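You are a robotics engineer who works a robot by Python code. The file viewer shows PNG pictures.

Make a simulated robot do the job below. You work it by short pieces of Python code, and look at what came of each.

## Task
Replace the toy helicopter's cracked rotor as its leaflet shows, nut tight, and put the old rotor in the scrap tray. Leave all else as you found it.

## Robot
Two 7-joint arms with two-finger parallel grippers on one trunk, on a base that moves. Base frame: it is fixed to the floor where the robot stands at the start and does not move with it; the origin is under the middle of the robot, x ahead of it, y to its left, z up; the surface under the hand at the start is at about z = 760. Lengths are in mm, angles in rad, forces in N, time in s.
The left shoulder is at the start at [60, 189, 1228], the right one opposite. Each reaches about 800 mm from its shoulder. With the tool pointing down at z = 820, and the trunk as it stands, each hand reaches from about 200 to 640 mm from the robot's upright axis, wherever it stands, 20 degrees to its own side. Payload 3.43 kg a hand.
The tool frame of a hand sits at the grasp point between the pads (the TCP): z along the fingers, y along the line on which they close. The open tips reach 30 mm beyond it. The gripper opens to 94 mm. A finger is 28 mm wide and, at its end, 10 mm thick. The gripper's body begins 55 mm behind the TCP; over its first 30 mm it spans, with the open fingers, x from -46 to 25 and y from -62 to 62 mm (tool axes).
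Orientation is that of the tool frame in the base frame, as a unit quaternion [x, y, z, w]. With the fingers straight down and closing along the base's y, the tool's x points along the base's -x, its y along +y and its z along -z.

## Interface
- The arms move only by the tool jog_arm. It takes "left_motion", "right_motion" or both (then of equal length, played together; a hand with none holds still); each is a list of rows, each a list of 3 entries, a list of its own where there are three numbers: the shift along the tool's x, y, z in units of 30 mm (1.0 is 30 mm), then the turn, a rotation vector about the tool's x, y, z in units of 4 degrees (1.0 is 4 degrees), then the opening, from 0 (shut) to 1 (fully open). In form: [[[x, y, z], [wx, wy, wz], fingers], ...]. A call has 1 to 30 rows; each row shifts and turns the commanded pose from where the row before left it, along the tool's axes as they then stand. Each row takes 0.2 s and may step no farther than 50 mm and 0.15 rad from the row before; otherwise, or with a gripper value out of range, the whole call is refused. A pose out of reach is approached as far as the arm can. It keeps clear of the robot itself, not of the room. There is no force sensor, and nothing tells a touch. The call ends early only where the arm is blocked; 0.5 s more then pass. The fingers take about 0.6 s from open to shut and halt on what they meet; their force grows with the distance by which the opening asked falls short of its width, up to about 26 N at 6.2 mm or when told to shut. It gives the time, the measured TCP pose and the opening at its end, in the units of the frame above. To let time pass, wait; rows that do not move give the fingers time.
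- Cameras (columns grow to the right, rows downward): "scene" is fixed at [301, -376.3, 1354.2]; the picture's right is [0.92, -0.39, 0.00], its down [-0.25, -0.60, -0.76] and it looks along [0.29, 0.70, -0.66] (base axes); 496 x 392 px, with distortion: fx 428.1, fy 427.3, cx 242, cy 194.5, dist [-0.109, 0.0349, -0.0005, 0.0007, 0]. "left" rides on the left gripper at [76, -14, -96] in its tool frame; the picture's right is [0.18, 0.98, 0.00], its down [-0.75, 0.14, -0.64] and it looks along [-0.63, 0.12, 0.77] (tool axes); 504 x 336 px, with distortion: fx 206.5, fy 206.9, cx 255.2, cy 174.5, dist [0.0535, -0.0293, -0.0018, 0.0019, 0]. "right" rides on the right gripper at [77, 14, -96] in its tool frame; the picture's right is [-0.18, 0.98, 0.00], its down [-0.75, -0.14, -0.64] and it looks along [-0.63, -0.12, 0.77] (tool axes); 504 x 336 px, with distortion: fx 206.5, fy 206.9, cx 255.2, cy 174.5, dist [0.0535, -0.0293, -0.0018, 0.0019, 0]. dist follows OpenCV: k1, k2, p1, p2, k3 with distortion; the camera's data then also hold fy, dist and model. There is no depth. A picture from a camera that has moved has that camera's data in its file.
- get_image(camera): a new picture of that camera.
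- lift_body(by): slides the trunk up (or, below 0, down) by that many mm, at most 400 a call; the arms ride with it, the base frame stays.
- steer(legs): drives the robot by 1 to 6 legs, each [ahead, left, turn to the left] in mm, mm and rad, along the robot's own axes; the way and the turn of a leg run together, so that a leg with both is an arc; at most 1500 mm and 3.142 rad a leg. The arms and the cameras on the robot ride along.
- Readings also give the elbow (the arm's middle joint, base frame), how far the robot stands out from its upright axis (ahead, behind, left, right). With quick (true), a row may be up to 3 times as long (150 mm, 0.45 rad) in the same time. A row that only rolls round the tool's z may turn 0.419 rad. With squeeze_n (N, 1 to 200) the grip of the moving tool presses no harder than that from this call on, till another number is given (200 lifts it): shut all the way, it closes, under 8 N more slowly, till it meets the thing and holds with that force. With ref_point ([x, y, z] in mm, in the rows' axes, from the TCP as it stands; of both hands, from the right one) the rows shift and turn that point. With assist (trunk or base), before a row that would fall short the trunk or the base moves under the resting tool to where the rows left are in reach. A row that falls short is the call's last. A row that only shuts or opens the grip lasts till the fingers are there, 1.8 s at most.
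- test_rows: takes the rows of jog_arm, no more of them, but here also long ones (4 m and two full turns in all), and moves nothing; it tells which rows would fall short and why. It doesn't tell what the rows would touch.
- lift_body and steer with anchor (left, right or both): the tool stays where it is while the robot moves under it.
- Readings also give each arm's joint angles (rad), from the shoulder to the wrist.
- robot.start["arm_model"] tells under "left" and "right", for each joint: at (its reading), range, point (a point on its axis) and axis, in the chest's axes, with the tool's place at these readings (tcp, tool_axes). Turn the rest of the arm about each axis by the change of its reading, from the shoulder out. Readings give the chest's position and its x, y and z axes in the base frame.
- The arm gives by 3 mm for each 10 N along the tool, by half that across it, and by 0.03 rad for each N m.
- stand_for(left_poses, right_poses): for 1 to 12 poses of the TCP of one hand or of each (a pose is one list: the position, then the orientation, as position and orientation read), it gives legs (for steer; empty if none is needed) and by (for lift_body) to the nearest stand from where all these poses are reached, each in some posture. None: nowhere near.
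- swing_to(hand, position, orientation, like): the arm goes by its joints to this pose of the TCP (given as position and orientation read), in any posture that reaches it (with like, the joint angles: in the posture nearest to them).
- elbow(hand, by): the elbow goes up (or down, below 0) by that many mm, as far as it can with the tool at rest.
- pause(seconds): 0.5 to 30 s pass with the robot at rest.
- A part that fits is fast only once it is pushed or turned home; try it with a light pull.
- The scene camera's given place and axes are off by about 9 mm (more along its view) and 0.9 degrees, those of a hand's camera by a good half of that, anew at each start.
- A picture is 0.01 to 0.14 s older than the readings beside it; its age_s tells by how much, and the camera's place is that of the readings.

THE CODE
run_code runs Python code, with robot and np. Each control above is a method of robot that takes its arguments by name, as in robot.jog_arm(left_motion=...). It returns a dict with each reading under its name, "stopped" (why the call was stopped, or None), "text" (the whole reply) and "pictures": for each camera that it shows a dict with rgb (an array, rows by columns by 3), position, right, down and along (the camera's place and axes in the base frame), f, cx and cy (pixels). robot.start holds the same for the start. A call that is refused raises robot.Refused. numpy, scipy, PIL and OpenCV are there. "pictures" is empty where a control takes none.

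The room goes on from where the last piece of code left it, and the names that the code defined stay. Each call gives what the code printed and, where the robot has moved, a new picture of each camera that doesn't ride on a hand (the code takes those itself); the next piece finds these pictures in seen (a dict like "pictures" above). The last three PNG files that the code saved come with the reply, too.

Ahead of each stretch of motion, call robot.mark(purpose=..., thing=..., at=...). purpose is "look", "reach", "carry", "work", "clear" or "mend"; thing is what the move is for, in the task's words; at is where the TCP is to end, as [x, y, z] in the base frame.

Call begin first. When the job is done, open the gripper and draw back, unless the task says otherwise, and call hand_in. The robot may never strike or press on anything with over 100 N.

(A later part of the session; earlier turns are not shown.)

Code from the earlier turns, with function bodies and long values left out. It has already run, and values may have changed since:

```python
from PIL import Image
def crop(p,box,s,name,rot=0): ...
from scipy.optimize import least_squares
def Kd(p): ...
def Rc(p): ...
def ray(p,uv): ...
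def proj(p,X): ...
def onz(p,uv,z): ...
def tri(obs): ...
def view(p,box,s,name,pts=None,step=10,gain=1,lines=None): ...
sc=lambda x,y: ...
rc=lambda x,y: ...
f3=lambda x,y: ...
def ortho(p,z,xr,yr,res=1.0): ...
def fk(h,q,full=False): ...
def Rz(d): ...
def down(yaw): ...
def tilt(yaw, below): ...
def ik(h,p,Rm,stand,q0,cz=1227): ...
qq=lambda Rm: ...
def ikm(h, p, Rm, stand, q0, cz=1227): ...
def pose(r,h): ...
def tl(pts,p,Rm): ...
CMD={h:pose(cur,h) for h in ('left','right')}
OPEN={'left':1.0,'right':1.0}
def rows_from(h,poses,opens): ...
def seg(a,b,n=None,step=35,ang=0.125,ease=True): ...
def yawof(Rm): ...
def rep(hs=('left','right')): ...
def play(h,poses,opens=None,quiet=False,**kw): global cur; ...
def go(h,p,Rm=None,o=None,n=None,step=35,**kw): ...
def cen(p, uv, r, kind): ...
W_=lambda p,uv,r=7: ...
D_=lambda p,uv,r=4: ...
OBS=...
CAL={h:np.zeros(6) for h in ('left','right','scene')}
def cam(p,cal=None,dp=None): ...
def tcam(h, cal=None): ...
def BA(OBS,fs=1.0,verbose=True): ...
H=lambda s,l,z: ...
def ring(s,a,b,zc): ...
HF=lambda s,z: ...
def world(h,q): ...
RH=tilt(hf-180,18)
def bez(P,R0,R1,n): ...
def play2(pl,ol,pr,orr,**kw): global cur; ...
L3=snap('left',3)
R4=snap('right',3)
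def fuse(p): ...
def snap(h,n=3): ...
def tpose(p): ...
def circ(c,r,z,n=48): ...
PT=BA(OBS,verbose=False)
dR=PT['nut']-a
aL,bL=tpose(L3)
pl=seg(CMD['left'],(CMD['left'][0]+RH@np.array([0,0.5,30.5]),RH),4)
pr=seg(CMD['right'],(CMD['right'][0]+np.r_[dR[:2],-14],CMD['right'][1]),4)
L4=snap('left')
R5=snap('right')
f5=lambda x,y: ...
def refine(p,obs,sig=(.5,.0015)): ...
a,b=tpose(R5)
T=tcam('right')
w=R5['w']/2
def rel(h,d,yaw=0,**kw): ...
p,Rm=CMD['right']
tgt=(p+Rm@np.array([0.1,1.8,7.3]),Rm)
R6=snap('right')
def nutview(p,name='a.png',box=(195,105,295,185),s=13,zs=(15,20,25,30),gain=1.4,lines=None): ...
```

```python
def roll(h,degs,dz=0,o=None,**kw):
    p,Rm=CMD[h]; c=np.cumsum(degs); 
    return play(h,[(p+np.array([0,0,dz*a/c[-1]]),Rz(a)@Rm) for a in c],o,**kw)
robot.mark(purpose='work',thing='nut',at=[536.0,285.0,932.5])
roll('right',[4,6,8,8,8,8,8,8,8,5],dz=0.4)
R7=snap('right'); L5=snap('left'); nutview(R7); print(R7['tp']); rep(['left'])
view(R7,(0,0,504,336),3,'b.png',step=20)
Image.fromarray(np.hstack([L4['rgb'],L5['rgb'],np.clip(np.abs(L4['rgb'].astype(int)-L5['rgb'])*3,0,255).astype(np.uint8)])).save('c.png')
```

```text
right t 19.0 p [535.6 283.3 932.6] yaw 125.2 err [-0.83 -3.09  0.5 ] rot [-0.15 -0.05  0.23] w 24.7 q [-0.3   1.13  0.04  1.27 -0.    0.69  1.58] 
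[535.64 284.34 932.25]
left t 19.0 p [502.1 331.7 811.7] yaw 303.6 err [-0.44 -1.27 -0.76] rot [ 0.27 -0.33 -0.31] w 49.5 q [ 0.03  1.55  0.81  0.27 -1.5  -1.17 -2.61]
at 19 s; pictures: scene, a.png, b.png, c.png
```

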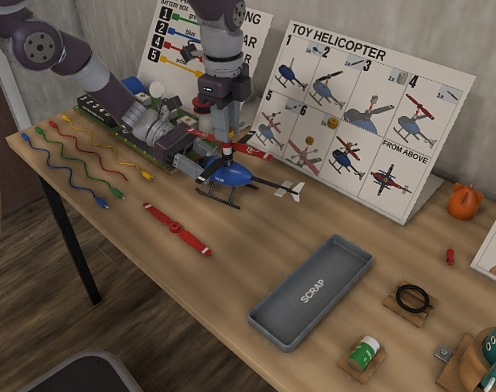

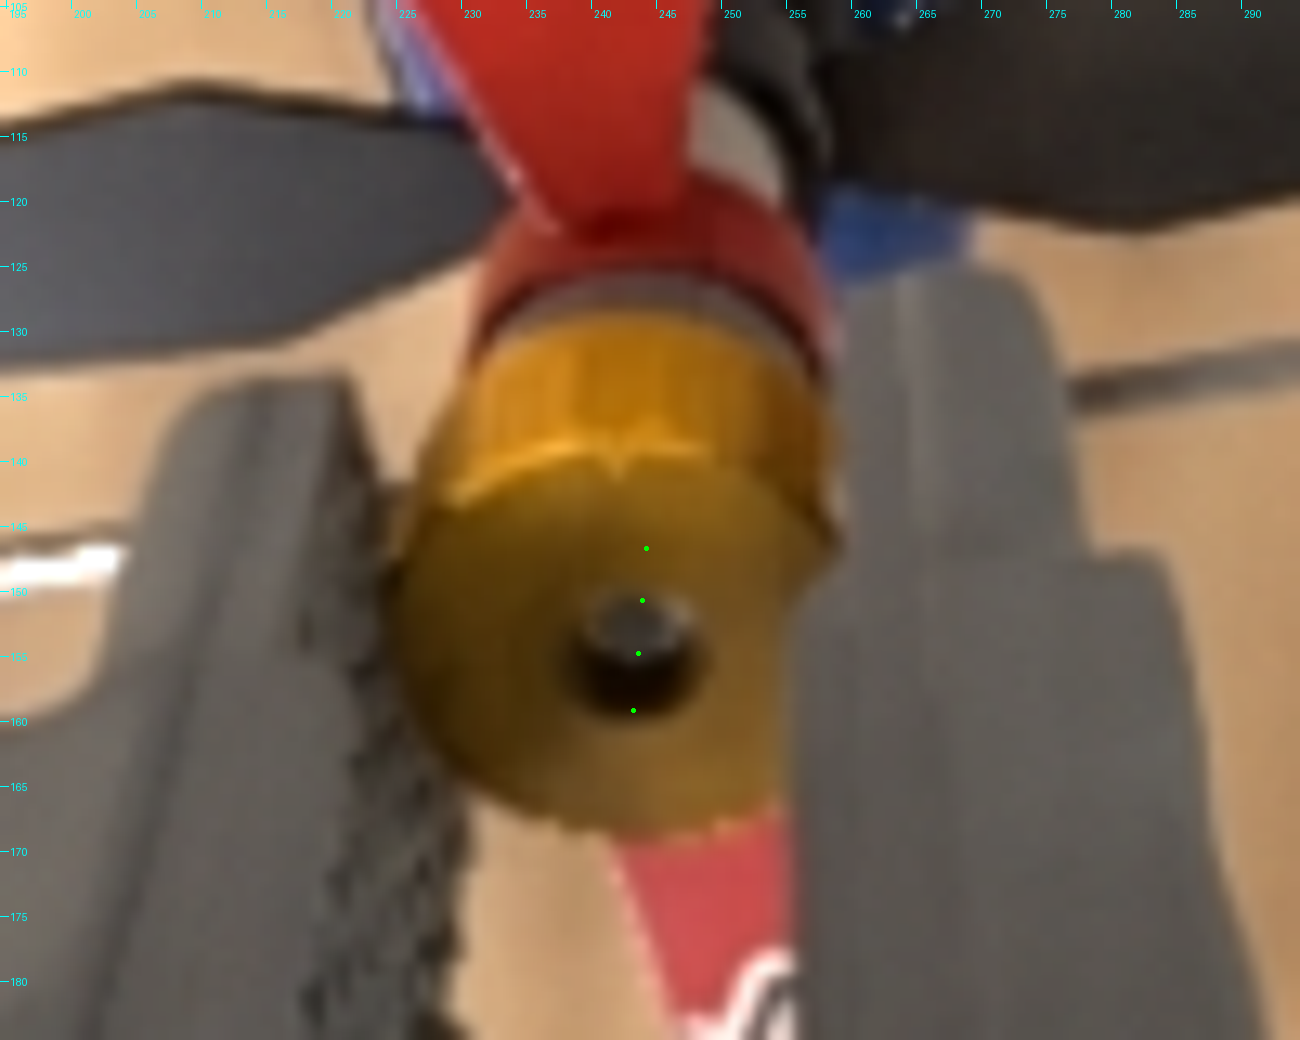

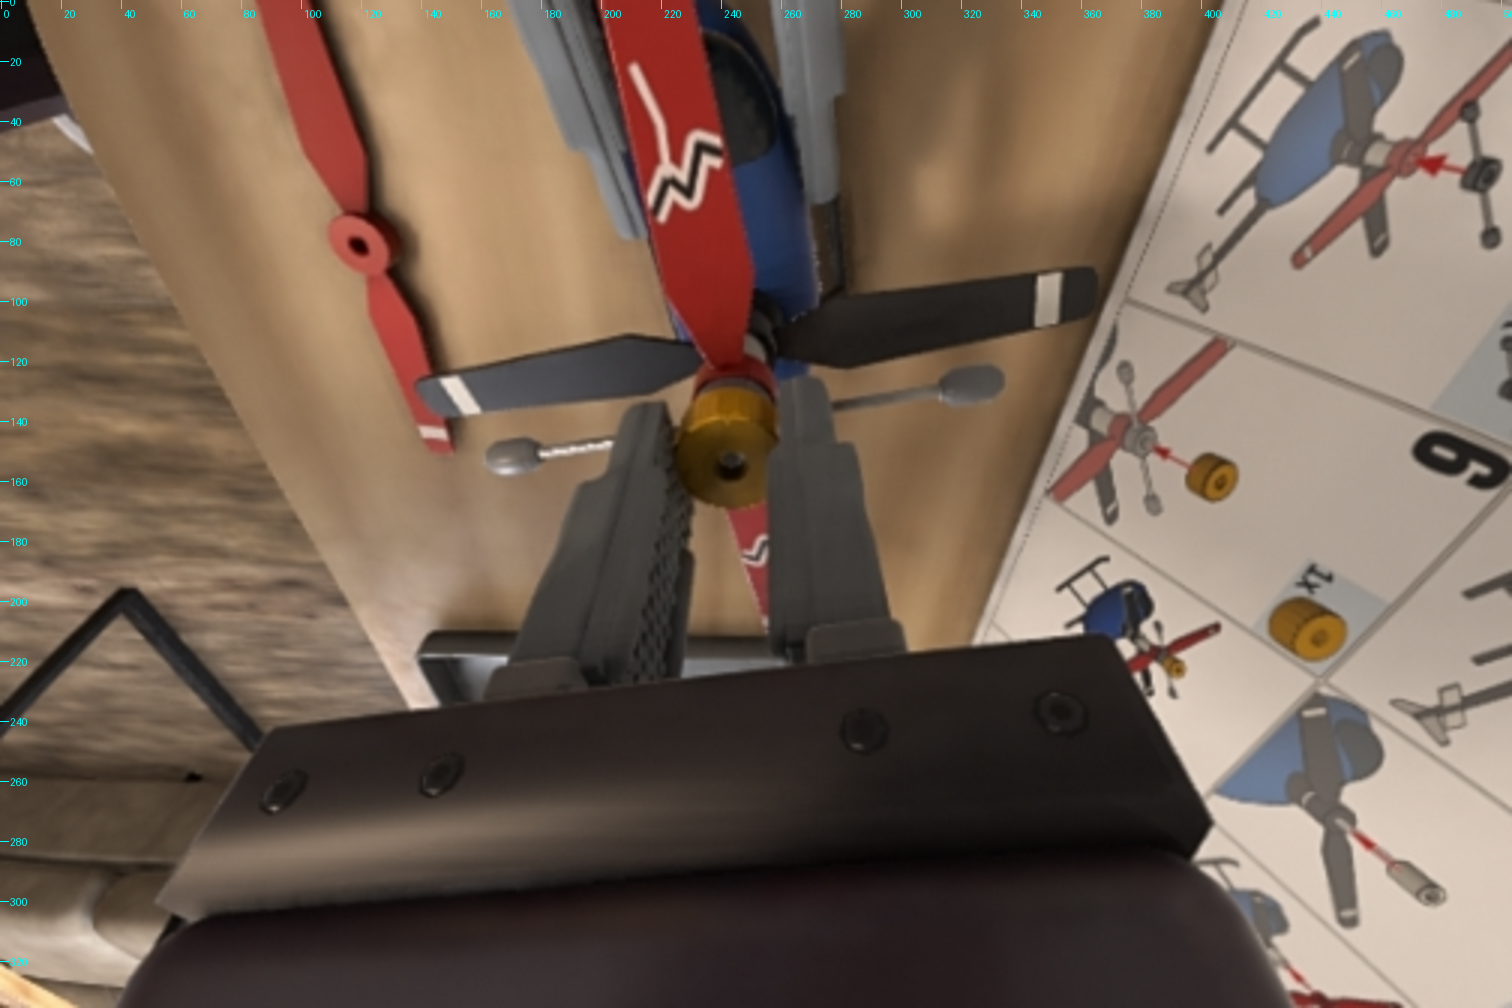

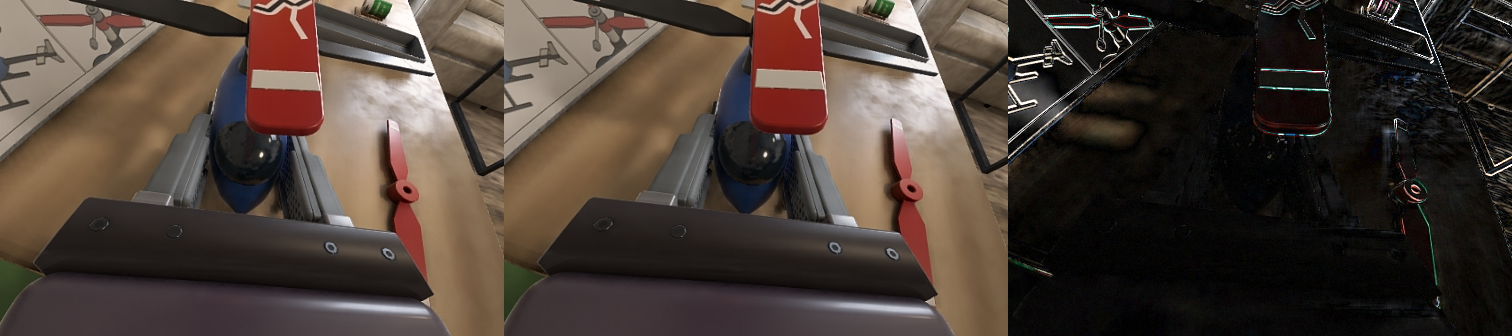

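```python
robot.mark(purpose='work',thing='nut',at=[536.0,285.0,934.5])
degs=[10]+[19.2]*12+[10]
try:
    roll('right',degs,dz=2.0)
except robot.Refused as e:
    print('refused',e)
    p,Rm=CMD['right']; poses=[]; a=0; z=0
    for k,d in enumerate([8,22,22,22,8,22,22,22,8,22,22,22,20,8]):
        a+=d; z+=0.5 if d==8 else 0; poses.append((p+[0,0,z],Rz(a)@Rm))
    play('right',poses)
R8=snap('right'); L6=snap('left'); nutview(R8); print(R8['tp']); rep(['left'])
view(R8,(0,0,504,336),3,'b.png',step=20)
def diff(a,b,name='c.png'): Image.fromarray(np.hstack([a['rgb'],b['rgb'],np.clip(np.abs(a['rgb'].astype(int)-b['rgb'])*3,0,255).astype(np.uint8)])).save(name)
diff(L4,L6)
```

```text
right t 22.1 p [536.  284.1 933.9] yaw 15.4 err [-0.43 -2.29 -0.2 ] rot [0.2  0.26 0.  ] w 24.7 q [-0.29  1.1   0.12  1.22  0.01  0.71 -2.8 ] 
[535.35 283.92 933.17]
left t 22.1 p [503.2 332.5 812.8] yaw 305.3 err [ 0.66 -0.47  0.34] rot [-0.07  0.   -0.01] w 49.5 q [ 0.03  1.55  0.81  0.27 -1.5  -1.17 -2.6 ]
at 22 s; pictures: scene, a.png, b.png, c.png
```

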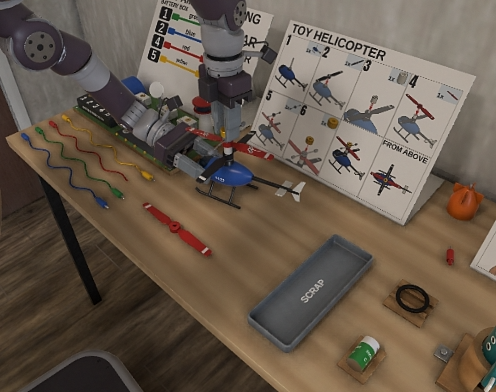

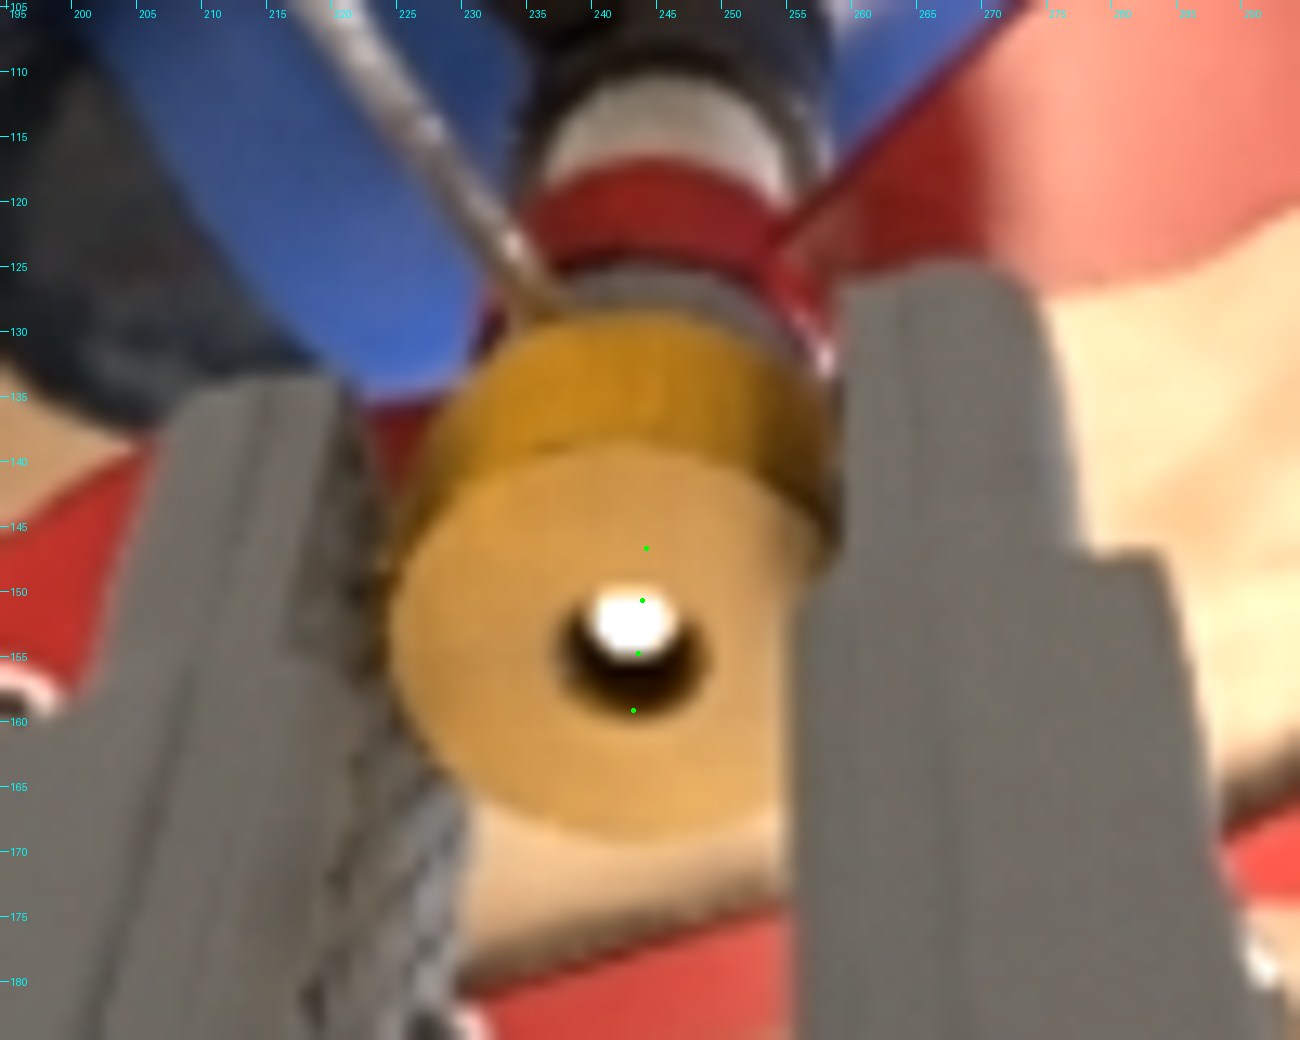

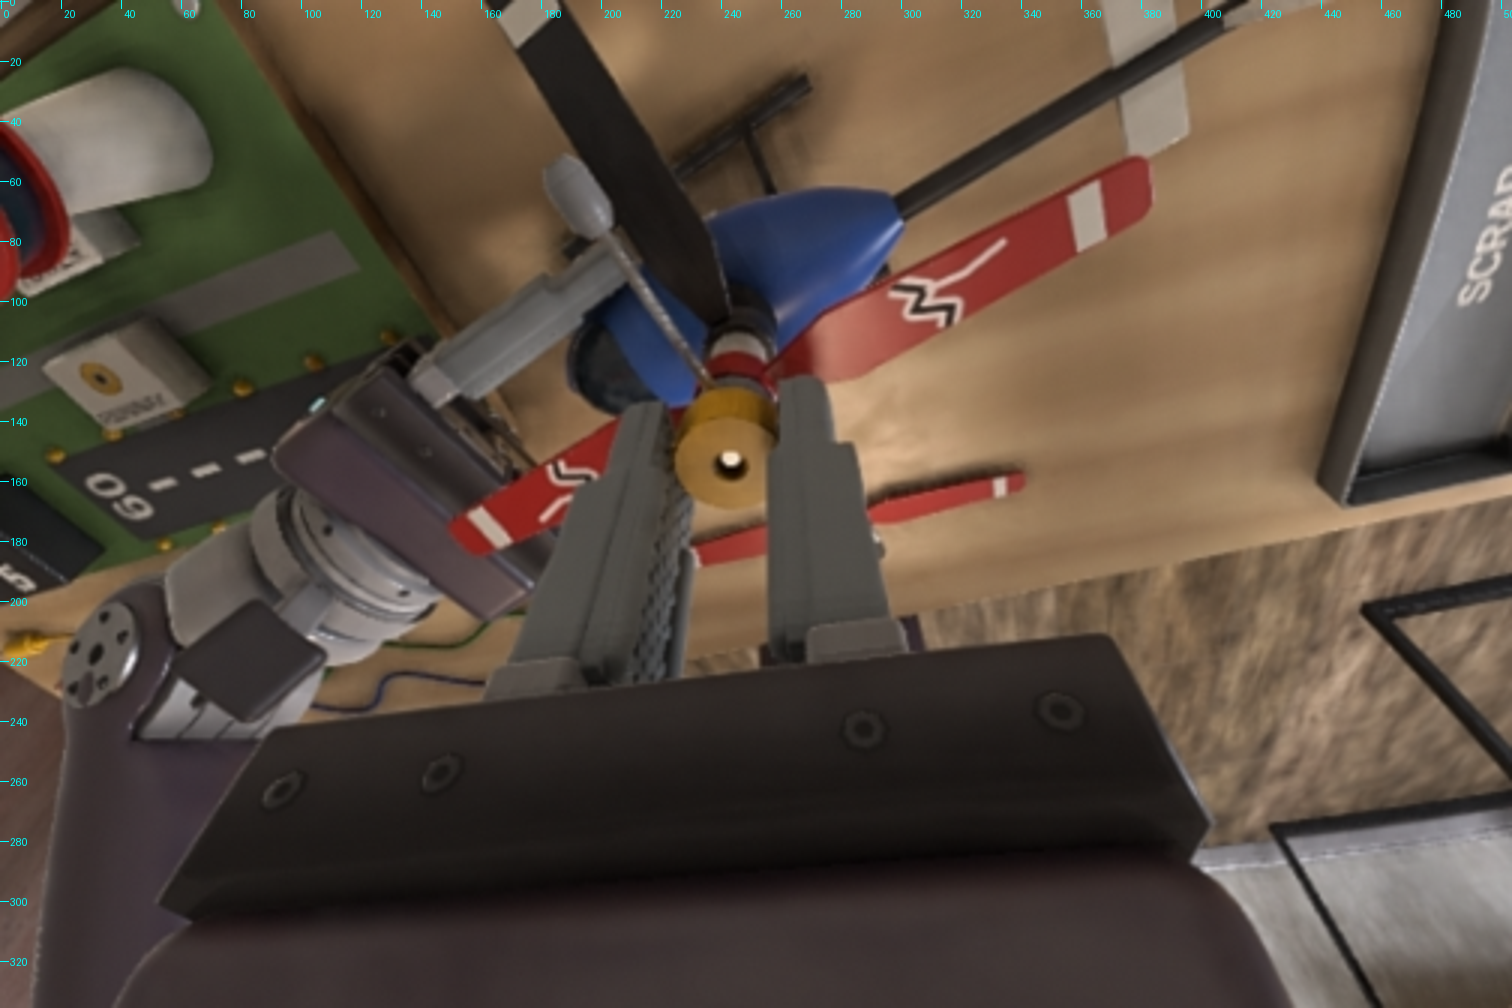

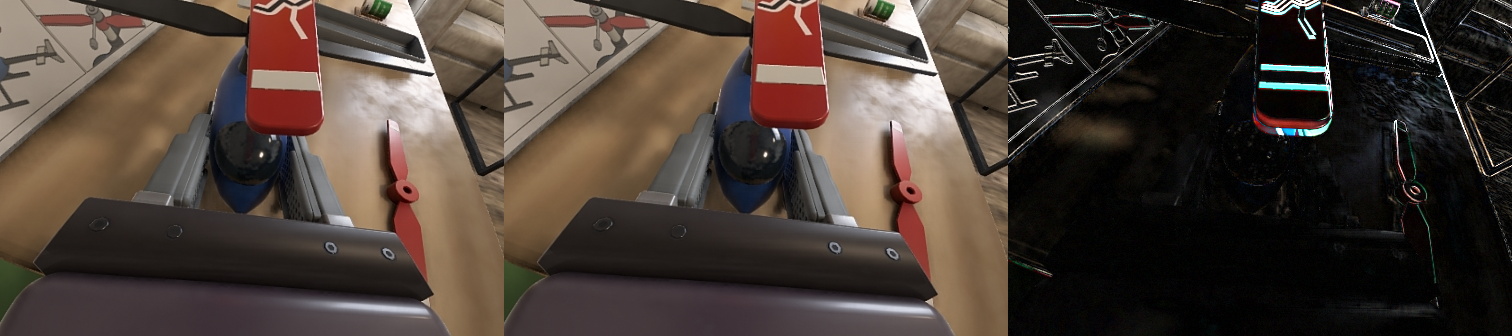

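```python
def rewind(total,dz=0,d=(0,0),wopen=0.40):
    p,Rm=CMD['right']; n=int(np.ceil((abs(total)-20)/23.0)); sg=np.sign(total)
    degs=[0]+[10*sg]+[(total-20*sg)/n]*n+[10*sg]; c=np.cumsum(degs)
    return play('right',[(p+np.array([d[0],d[1],dz])*a/c[-1],Rz(a)@Rm) for a in c],[wopen]*len(c))
robot.mark(purpose='work',thing='nut',at=[536.0,285.0,933.3])
rewind(-324,dz=-1.0)
R9=snap('right'); nutview(R9); print(R9['tp']); L7=snap('left'); diff(L4,L7)
```

```text
right t 26.2 p [535.2 285.8 935.1] yaw 51.1 err [-1.23 -0.59  2.  ] rot [-0.15  0.05 -0.32] w 37.4 q [-0.3   1.07  0.19  1.16 -0.    0.73  2.87] 
[535.55 284.84 934.43]
at 26 s; pictures: scene, a.png, c.png
```

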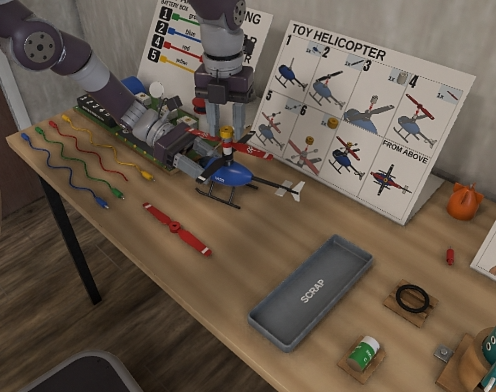

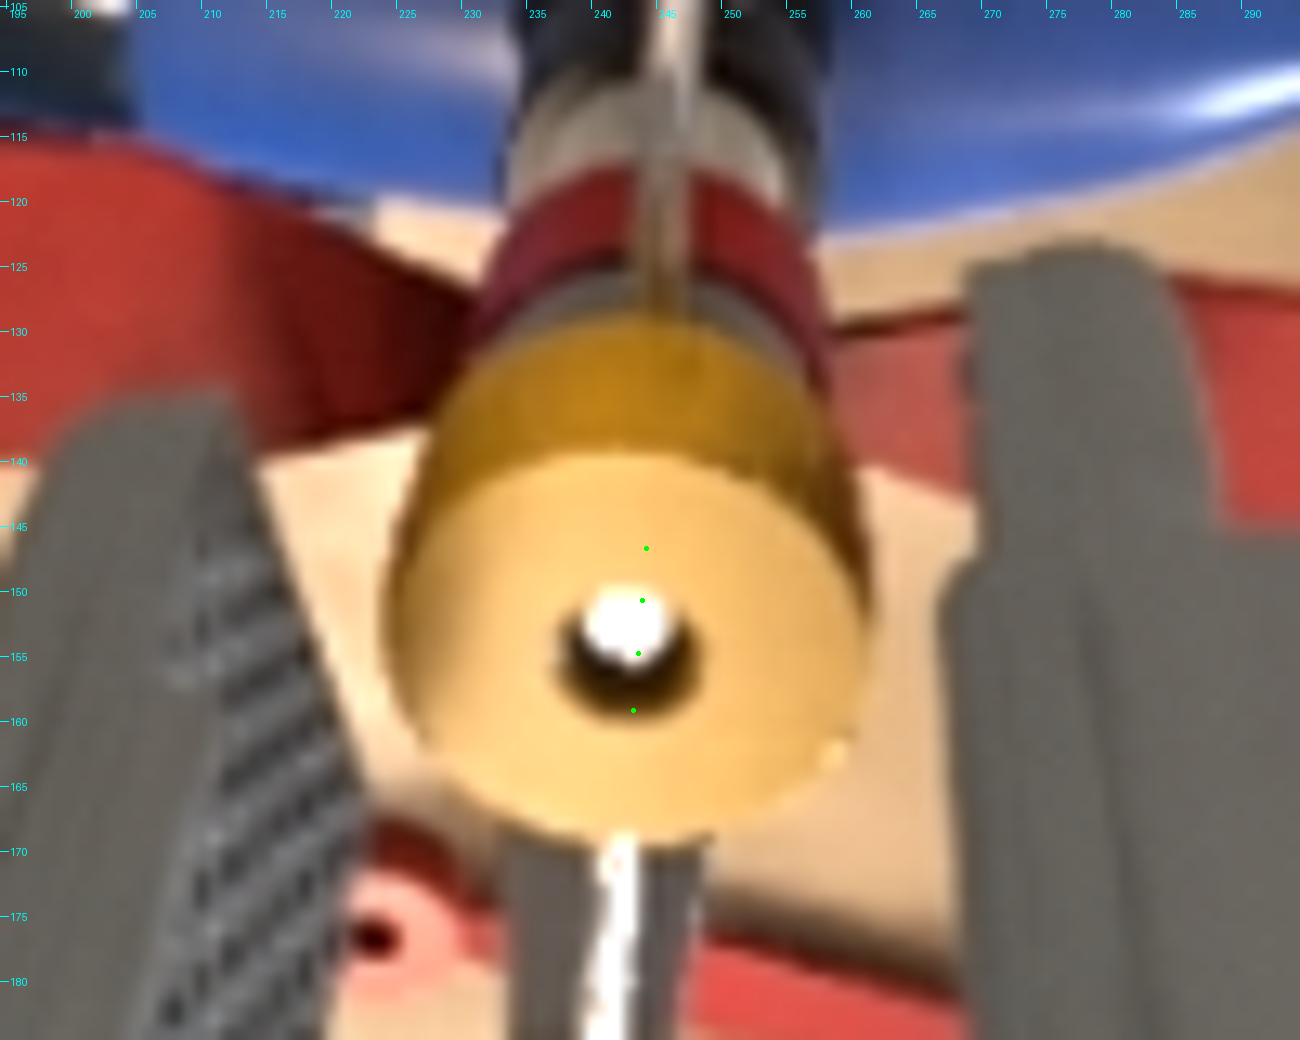

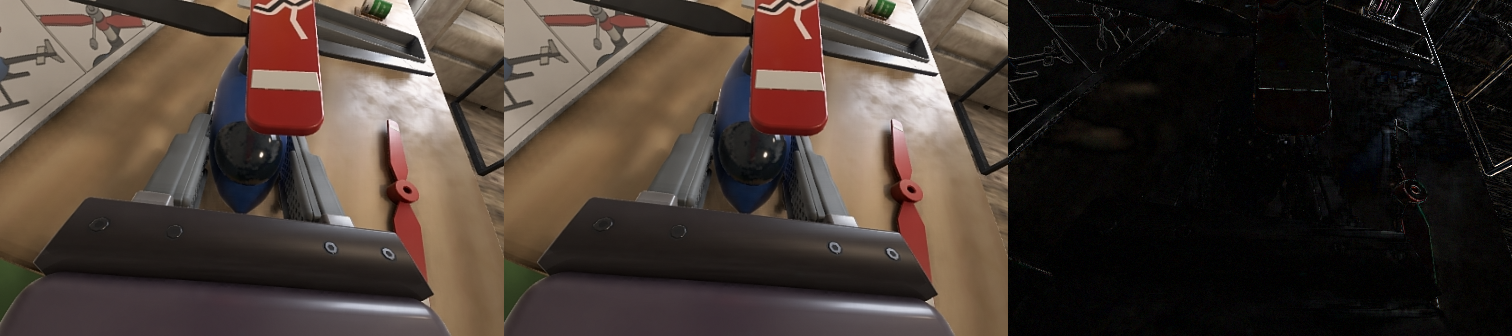

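```python
robot.mark(purpose='work',thing='nut',at=[535.6,284.8,936.5])
def stroke(total,dz,close=True,last=0):
    p,Rm=CMD['right']; n=int(np.ceil((abs(total)-20)/21.0)); sg=np.sign(total)
    degs=([0] if close else [])+[10*sg]+[(total-20*sg)/n]*n+[10*sg]; c=np.cumsum(degs)
    return play('right',[(p+np.array([0,0,dz])*a/c[-1],Rz(a)@Rm) for a in c],[0.0]*len(c))
stroke(326,2.3)
R10=snap('right'); nutview(R10); print(R10['tp']); L8=snap('left'); diff(L4,L8)
```

```text
right t 30.4 p [537.5 285.2 935.8] yaw 17.7 err [ 1.07 -1.19  0.4 ] rot [0.45 0.07 0.32] w 24.0 q [-0.29  1.03  0.24  1.13  0.01  0.72 -2.84] 
[536.41 284.57 935.13]
at 30 s; pictures: scene, a.png, c.png
```

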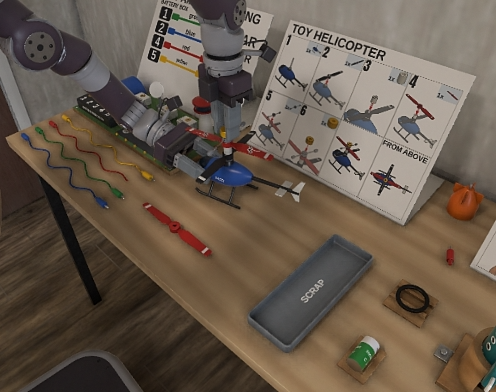

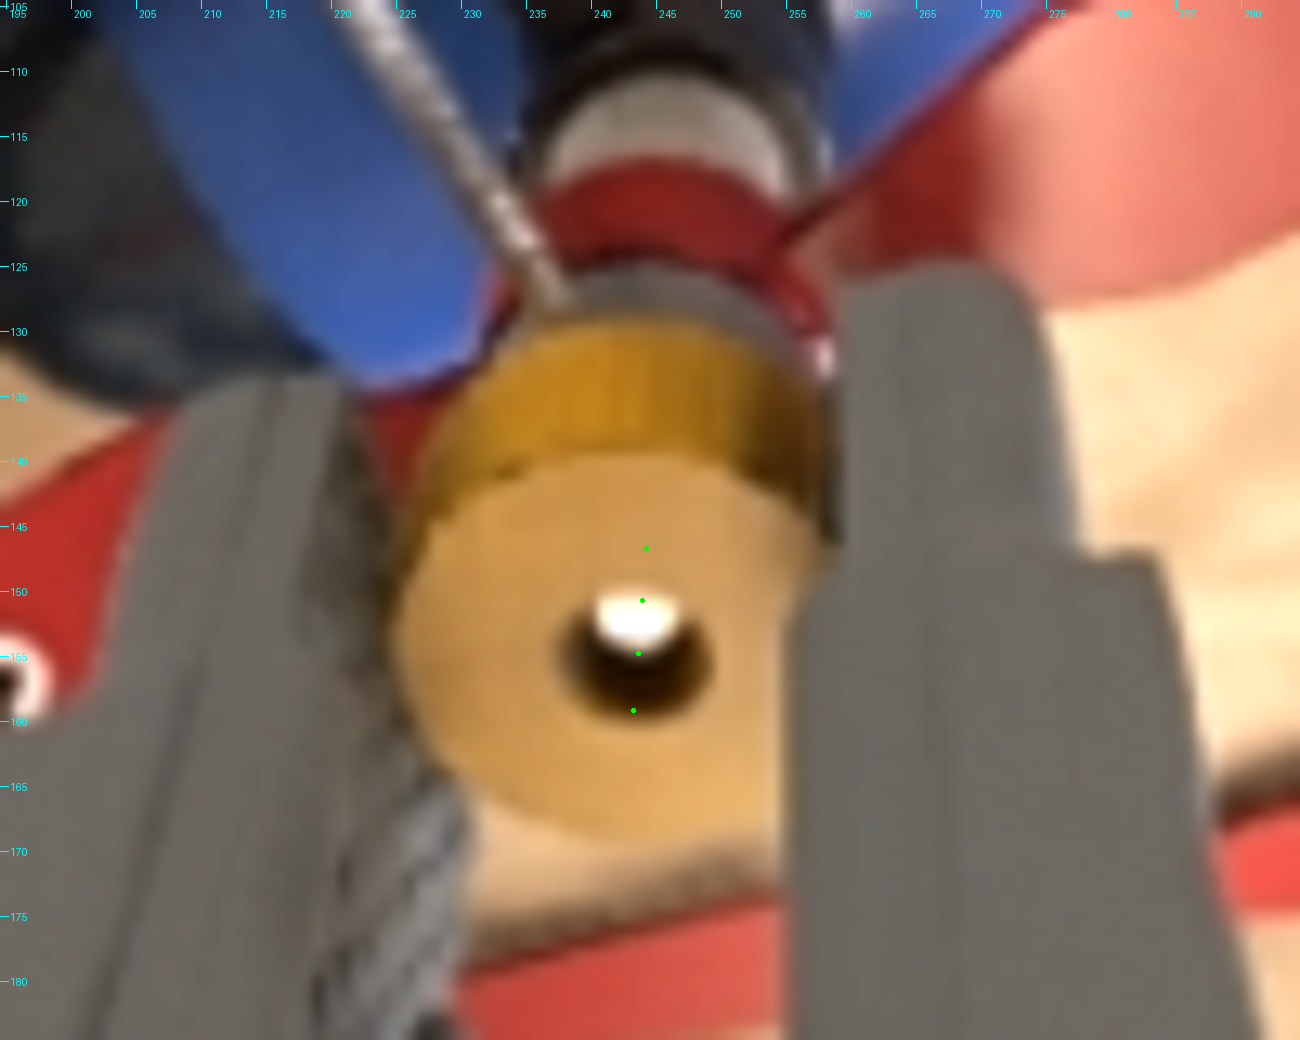

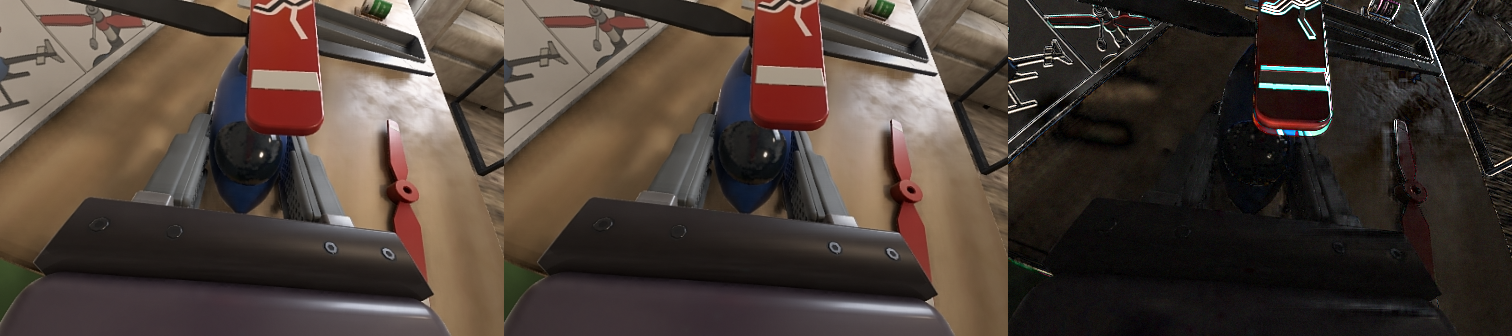

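```python
robot.mark(purpose='work',thing='nut',at=[535.6,284.8,938.0])
rewind(-326,dz=-1.0)
R11=snap('right'); nutview(R11,'b.png'); print(R11['tp'])
stroke(326,2.3)
R12=snap('right'); nutview(R12); print(R12['tp']); L9=snap('left'); diff(L4,L9)
```

```text
right t 34.5 p [536.2 284.6 934.4] yaw 51.1 err [-0.23 -1.79  0.  ] rot [-0.1  -0.05 -0.32] w 38.3 q [-0.3   1.02  0.28  1.11 -0.    0.73  2.87] 
[535.68 284.28 934.09]
right t 38.8 p [536.8 283.9 935.4] yaw 17.6 err [ 0.37 -2.49 -1.3 ] rot [0.08 0.24 0.21] w 24.2 q [-0.3   1.01  0.3   1.08  0.01  0.74 -2.84] 
[535.91 283.93 935.02]
at 39 s; pictures: scene, b.png, a.png, c.png
```

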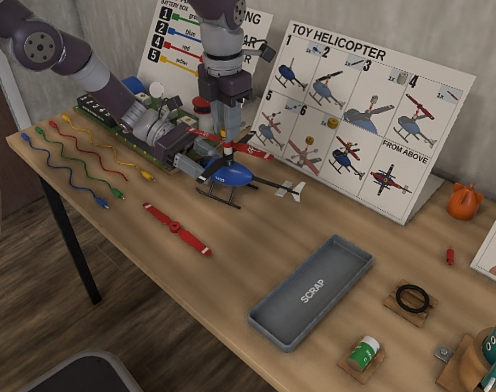

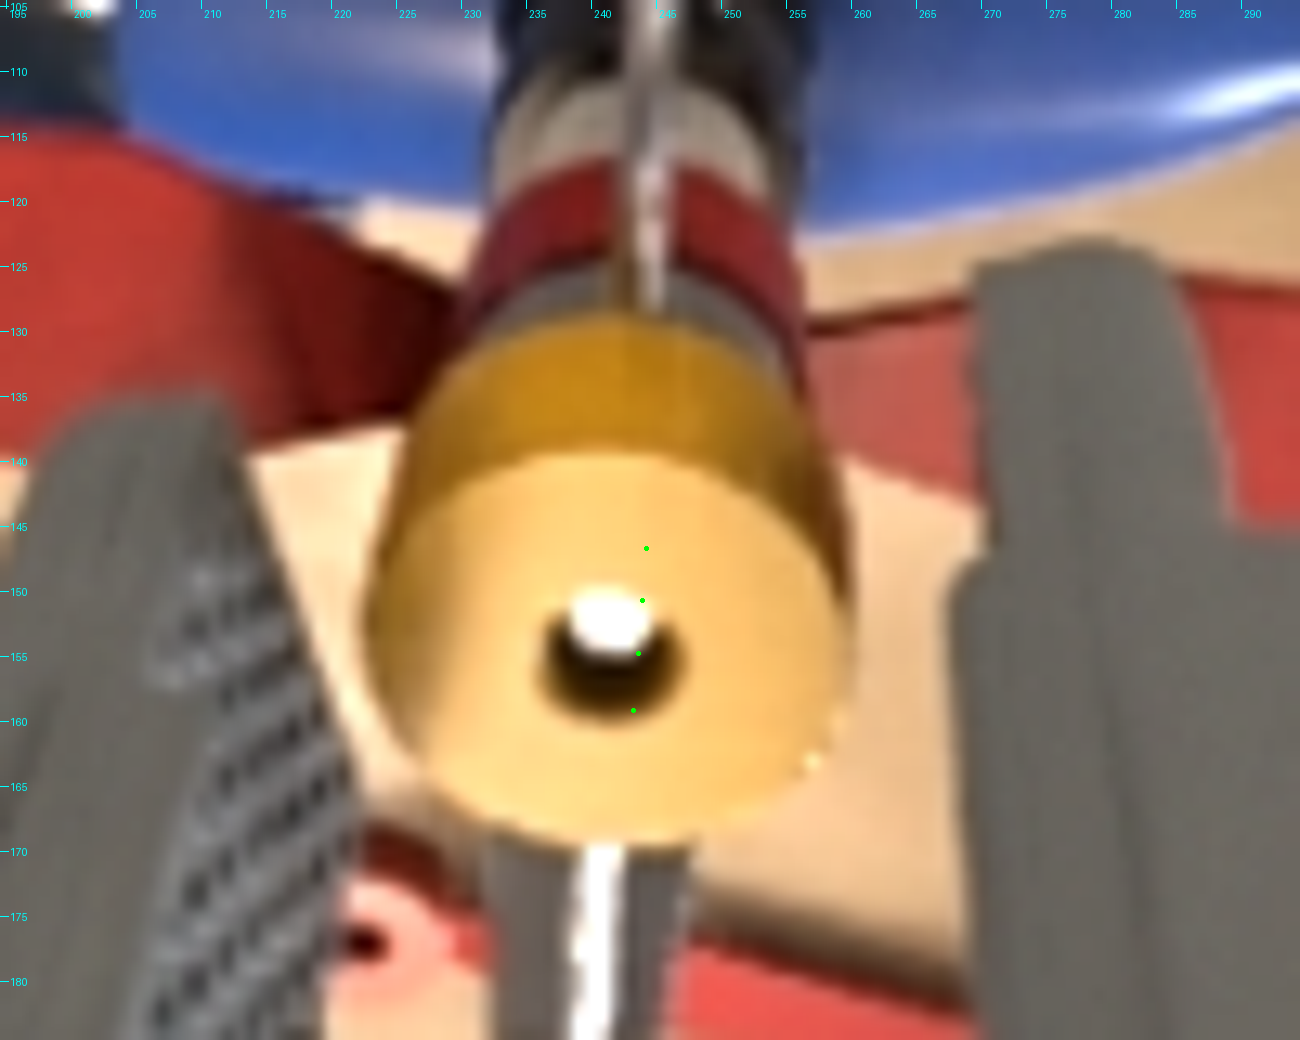

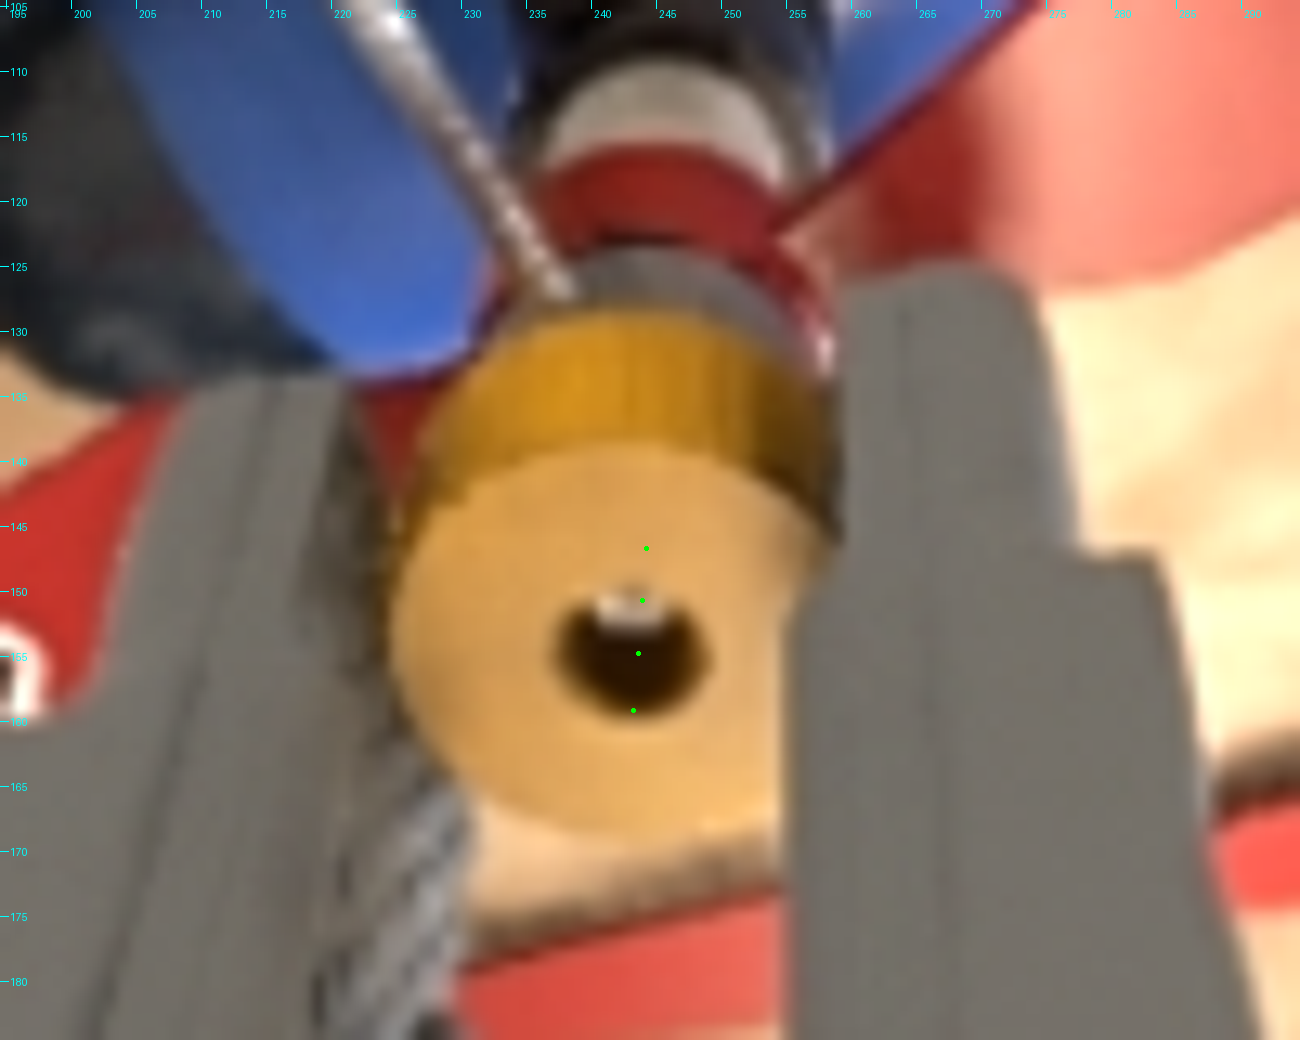

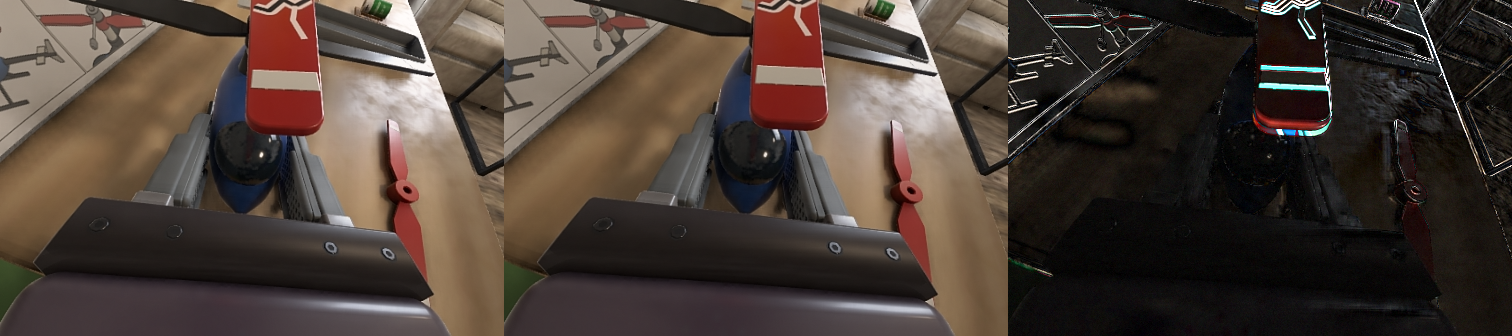

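```python
robot.mark(purpose='work',thing='nut',at=[535.6,284.8,939.0])
rel('right',[0,0,-2.5],n=2)
R13=snap('right'); nutview(R13); print(R13['tp']); L10=snap('left'); diff(L4,L10); rep(['left'])
```

```text
right t 39.4 p [536.1 283.2 935.7] yaw 17.4 err [-0.33 -3.19 -3.5 ] rot [ 0.19  0.26 -0.02] w 24.2 q [-0.29  1.    0.31  1.09  0.01  0.74 -2.84] 
[535.51 282.94 935.62]
left t 39.4 p [503.4 331.6 812.1] yaw 304.9 err [ 0.86 -1.37 -0.36] rot [-0.05 -0.09 -0.14] w 49.5 q [ 0.03  1.54  0.81  0.27 -1.5  -1.17 -2.6 ]
at 39 s; pictures: scene, a.png, c.png
```

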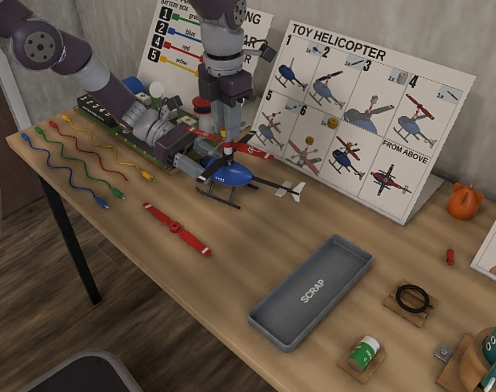

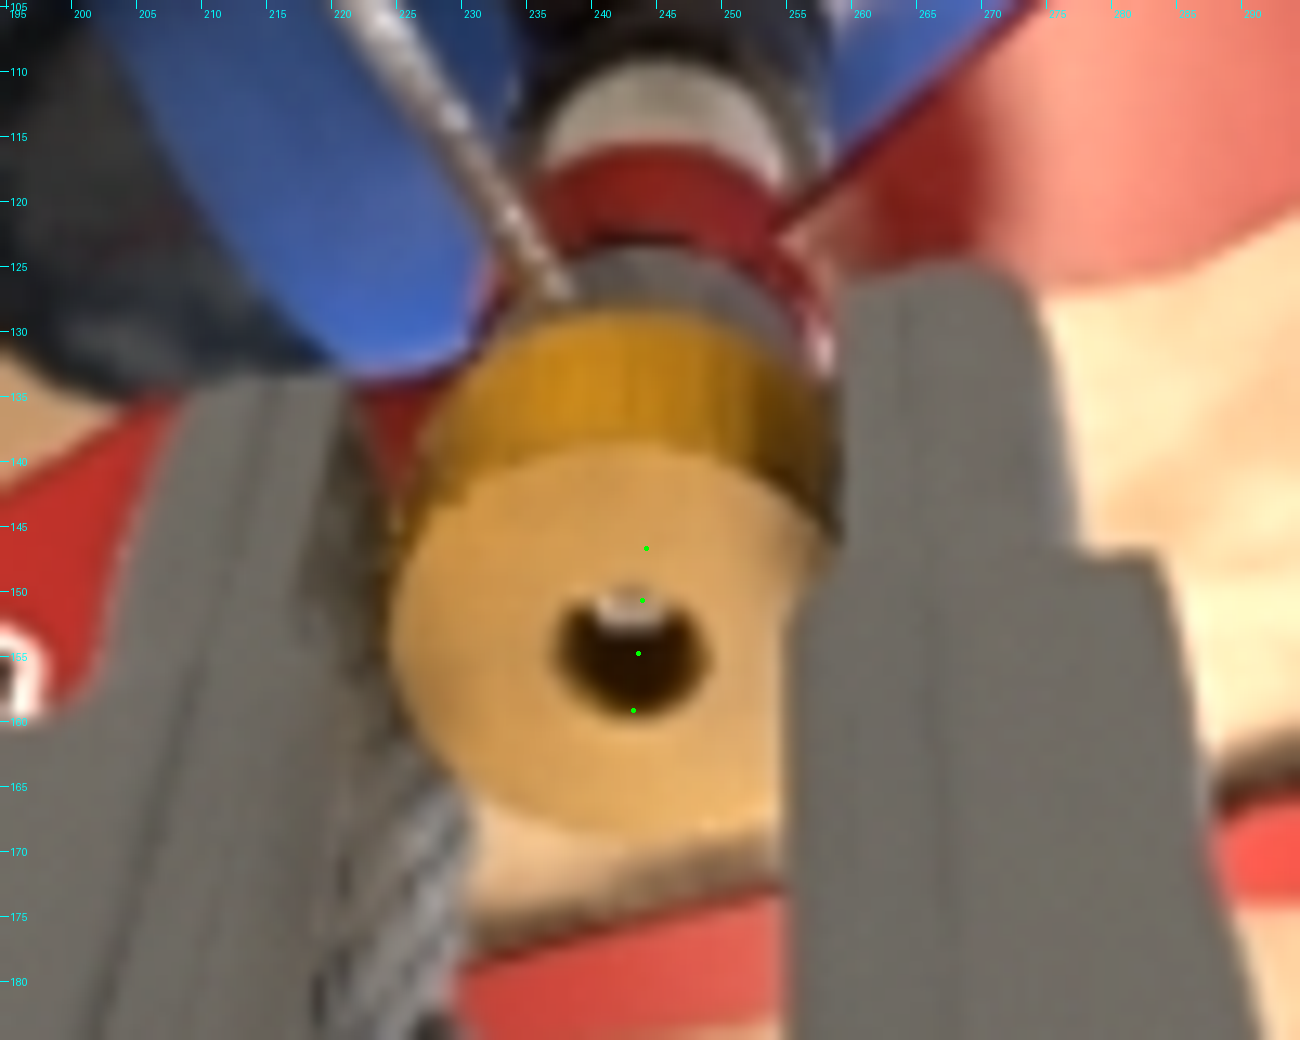

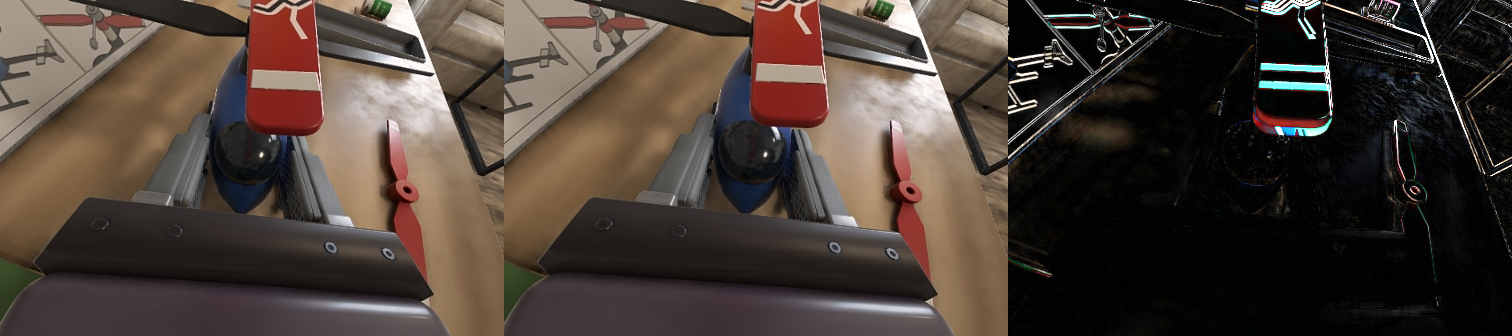

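```python
def rewind(total,dz=0,d=(0,0),wopen=0.40,dz0=0):
    p,Rm=CMD['right']; p=p+[0,0,dz0]; n=int(np.ceil((abs(total)-20)/23.0)); sg=np.sign(total)
    pre=[(p,Rm)] if dz0 else []
    degs=[0]+[10*sg]+[(total-20*sg)/n]*n+[10*sg]; c=np.cumsum(degs)
    return play('right',pre+[(p+np.array([d[0],d[1],dz])*a/c[-1],Rz(a)@Rm) for a in c],[OPEN['right']]*len(pre)+[wopen]*len(c))
robot.mark(purpose='work',thing='nut',at=[535.6,284.8,939.0])
rewind(-326,dz=-0.5,dz0=-2.5)
R14=snap('right'); nutview(R14,'b.png'); print(R14['tp'])
```

```text
right t 43.8 p [537.3 285.  937.1] yaw 51.4 err [ 0.87 -1.39  0.9 ] rot [-0.05  0.36  0.04] w 37.1 q [-0.3   1.02  0.28  1.1   0.    0.75  2.86] 
[537.13 284.16 936.7 ]
at 44 s; pictures: scene, b.png
```

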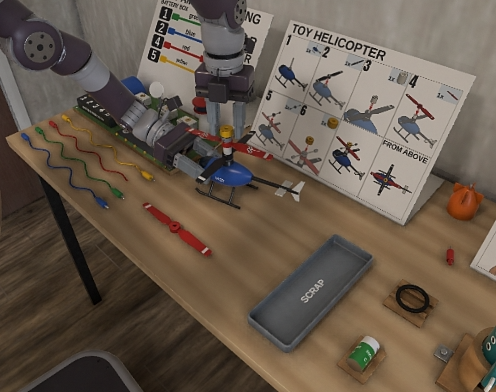

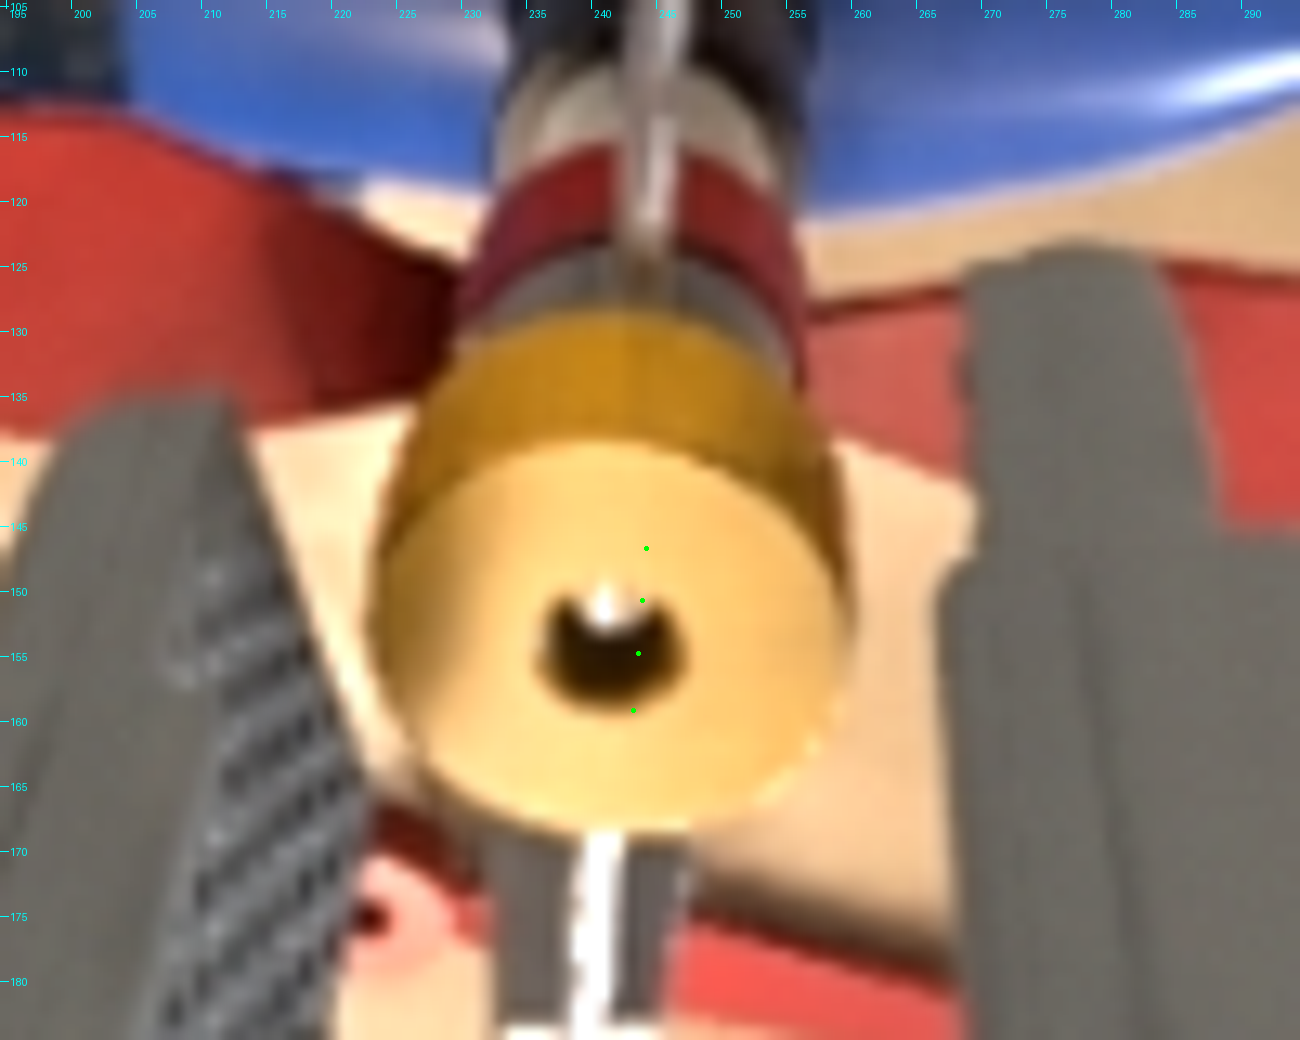

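```python
def stroke(total,dz,d=(0,0,0)):
    p,Rm=CMD['right']; p=p+Rm@np.array(d,float); n=int(np.ceil((abs(total)-20)/21.0)); sg=np.sign(total)
    degs=([0,0] if np.any(d) else [0])+[10*sg]+[(total-20*sg)/n]*n+[10*sg]; c=np.cumsum(degs)
    return play('right',[(p+np.array([0,0,dz])*a/c[-1],Rz(a)@Rm) for a in c],([0.32] if np.any(d) else [])+[0.0]*(len(c)-bool(np.any(d))))
robot.mark(purpose='work',thing='nut',at=[535.6,284.8,939.5])
stroke(326,2.8,d=(0,-1.2,0))
R15=snap('right'); nutview(R15); print(R15['tp']); L11=snap('left'); diff(L4,L11)
```

```text
right t 48.2 p [535.7 285.6 938. ] yaw 17.5 err [ 0.21 -1.54 -1.  ] rot [0.34 0.05 0.09] w 24.4 q [-0.3   1.    0.31  1.09  0.01  0.73 -2.83] 
[535.12 285.24 937.47]
at 48 s; pictures: scene, a.png, c.png
```

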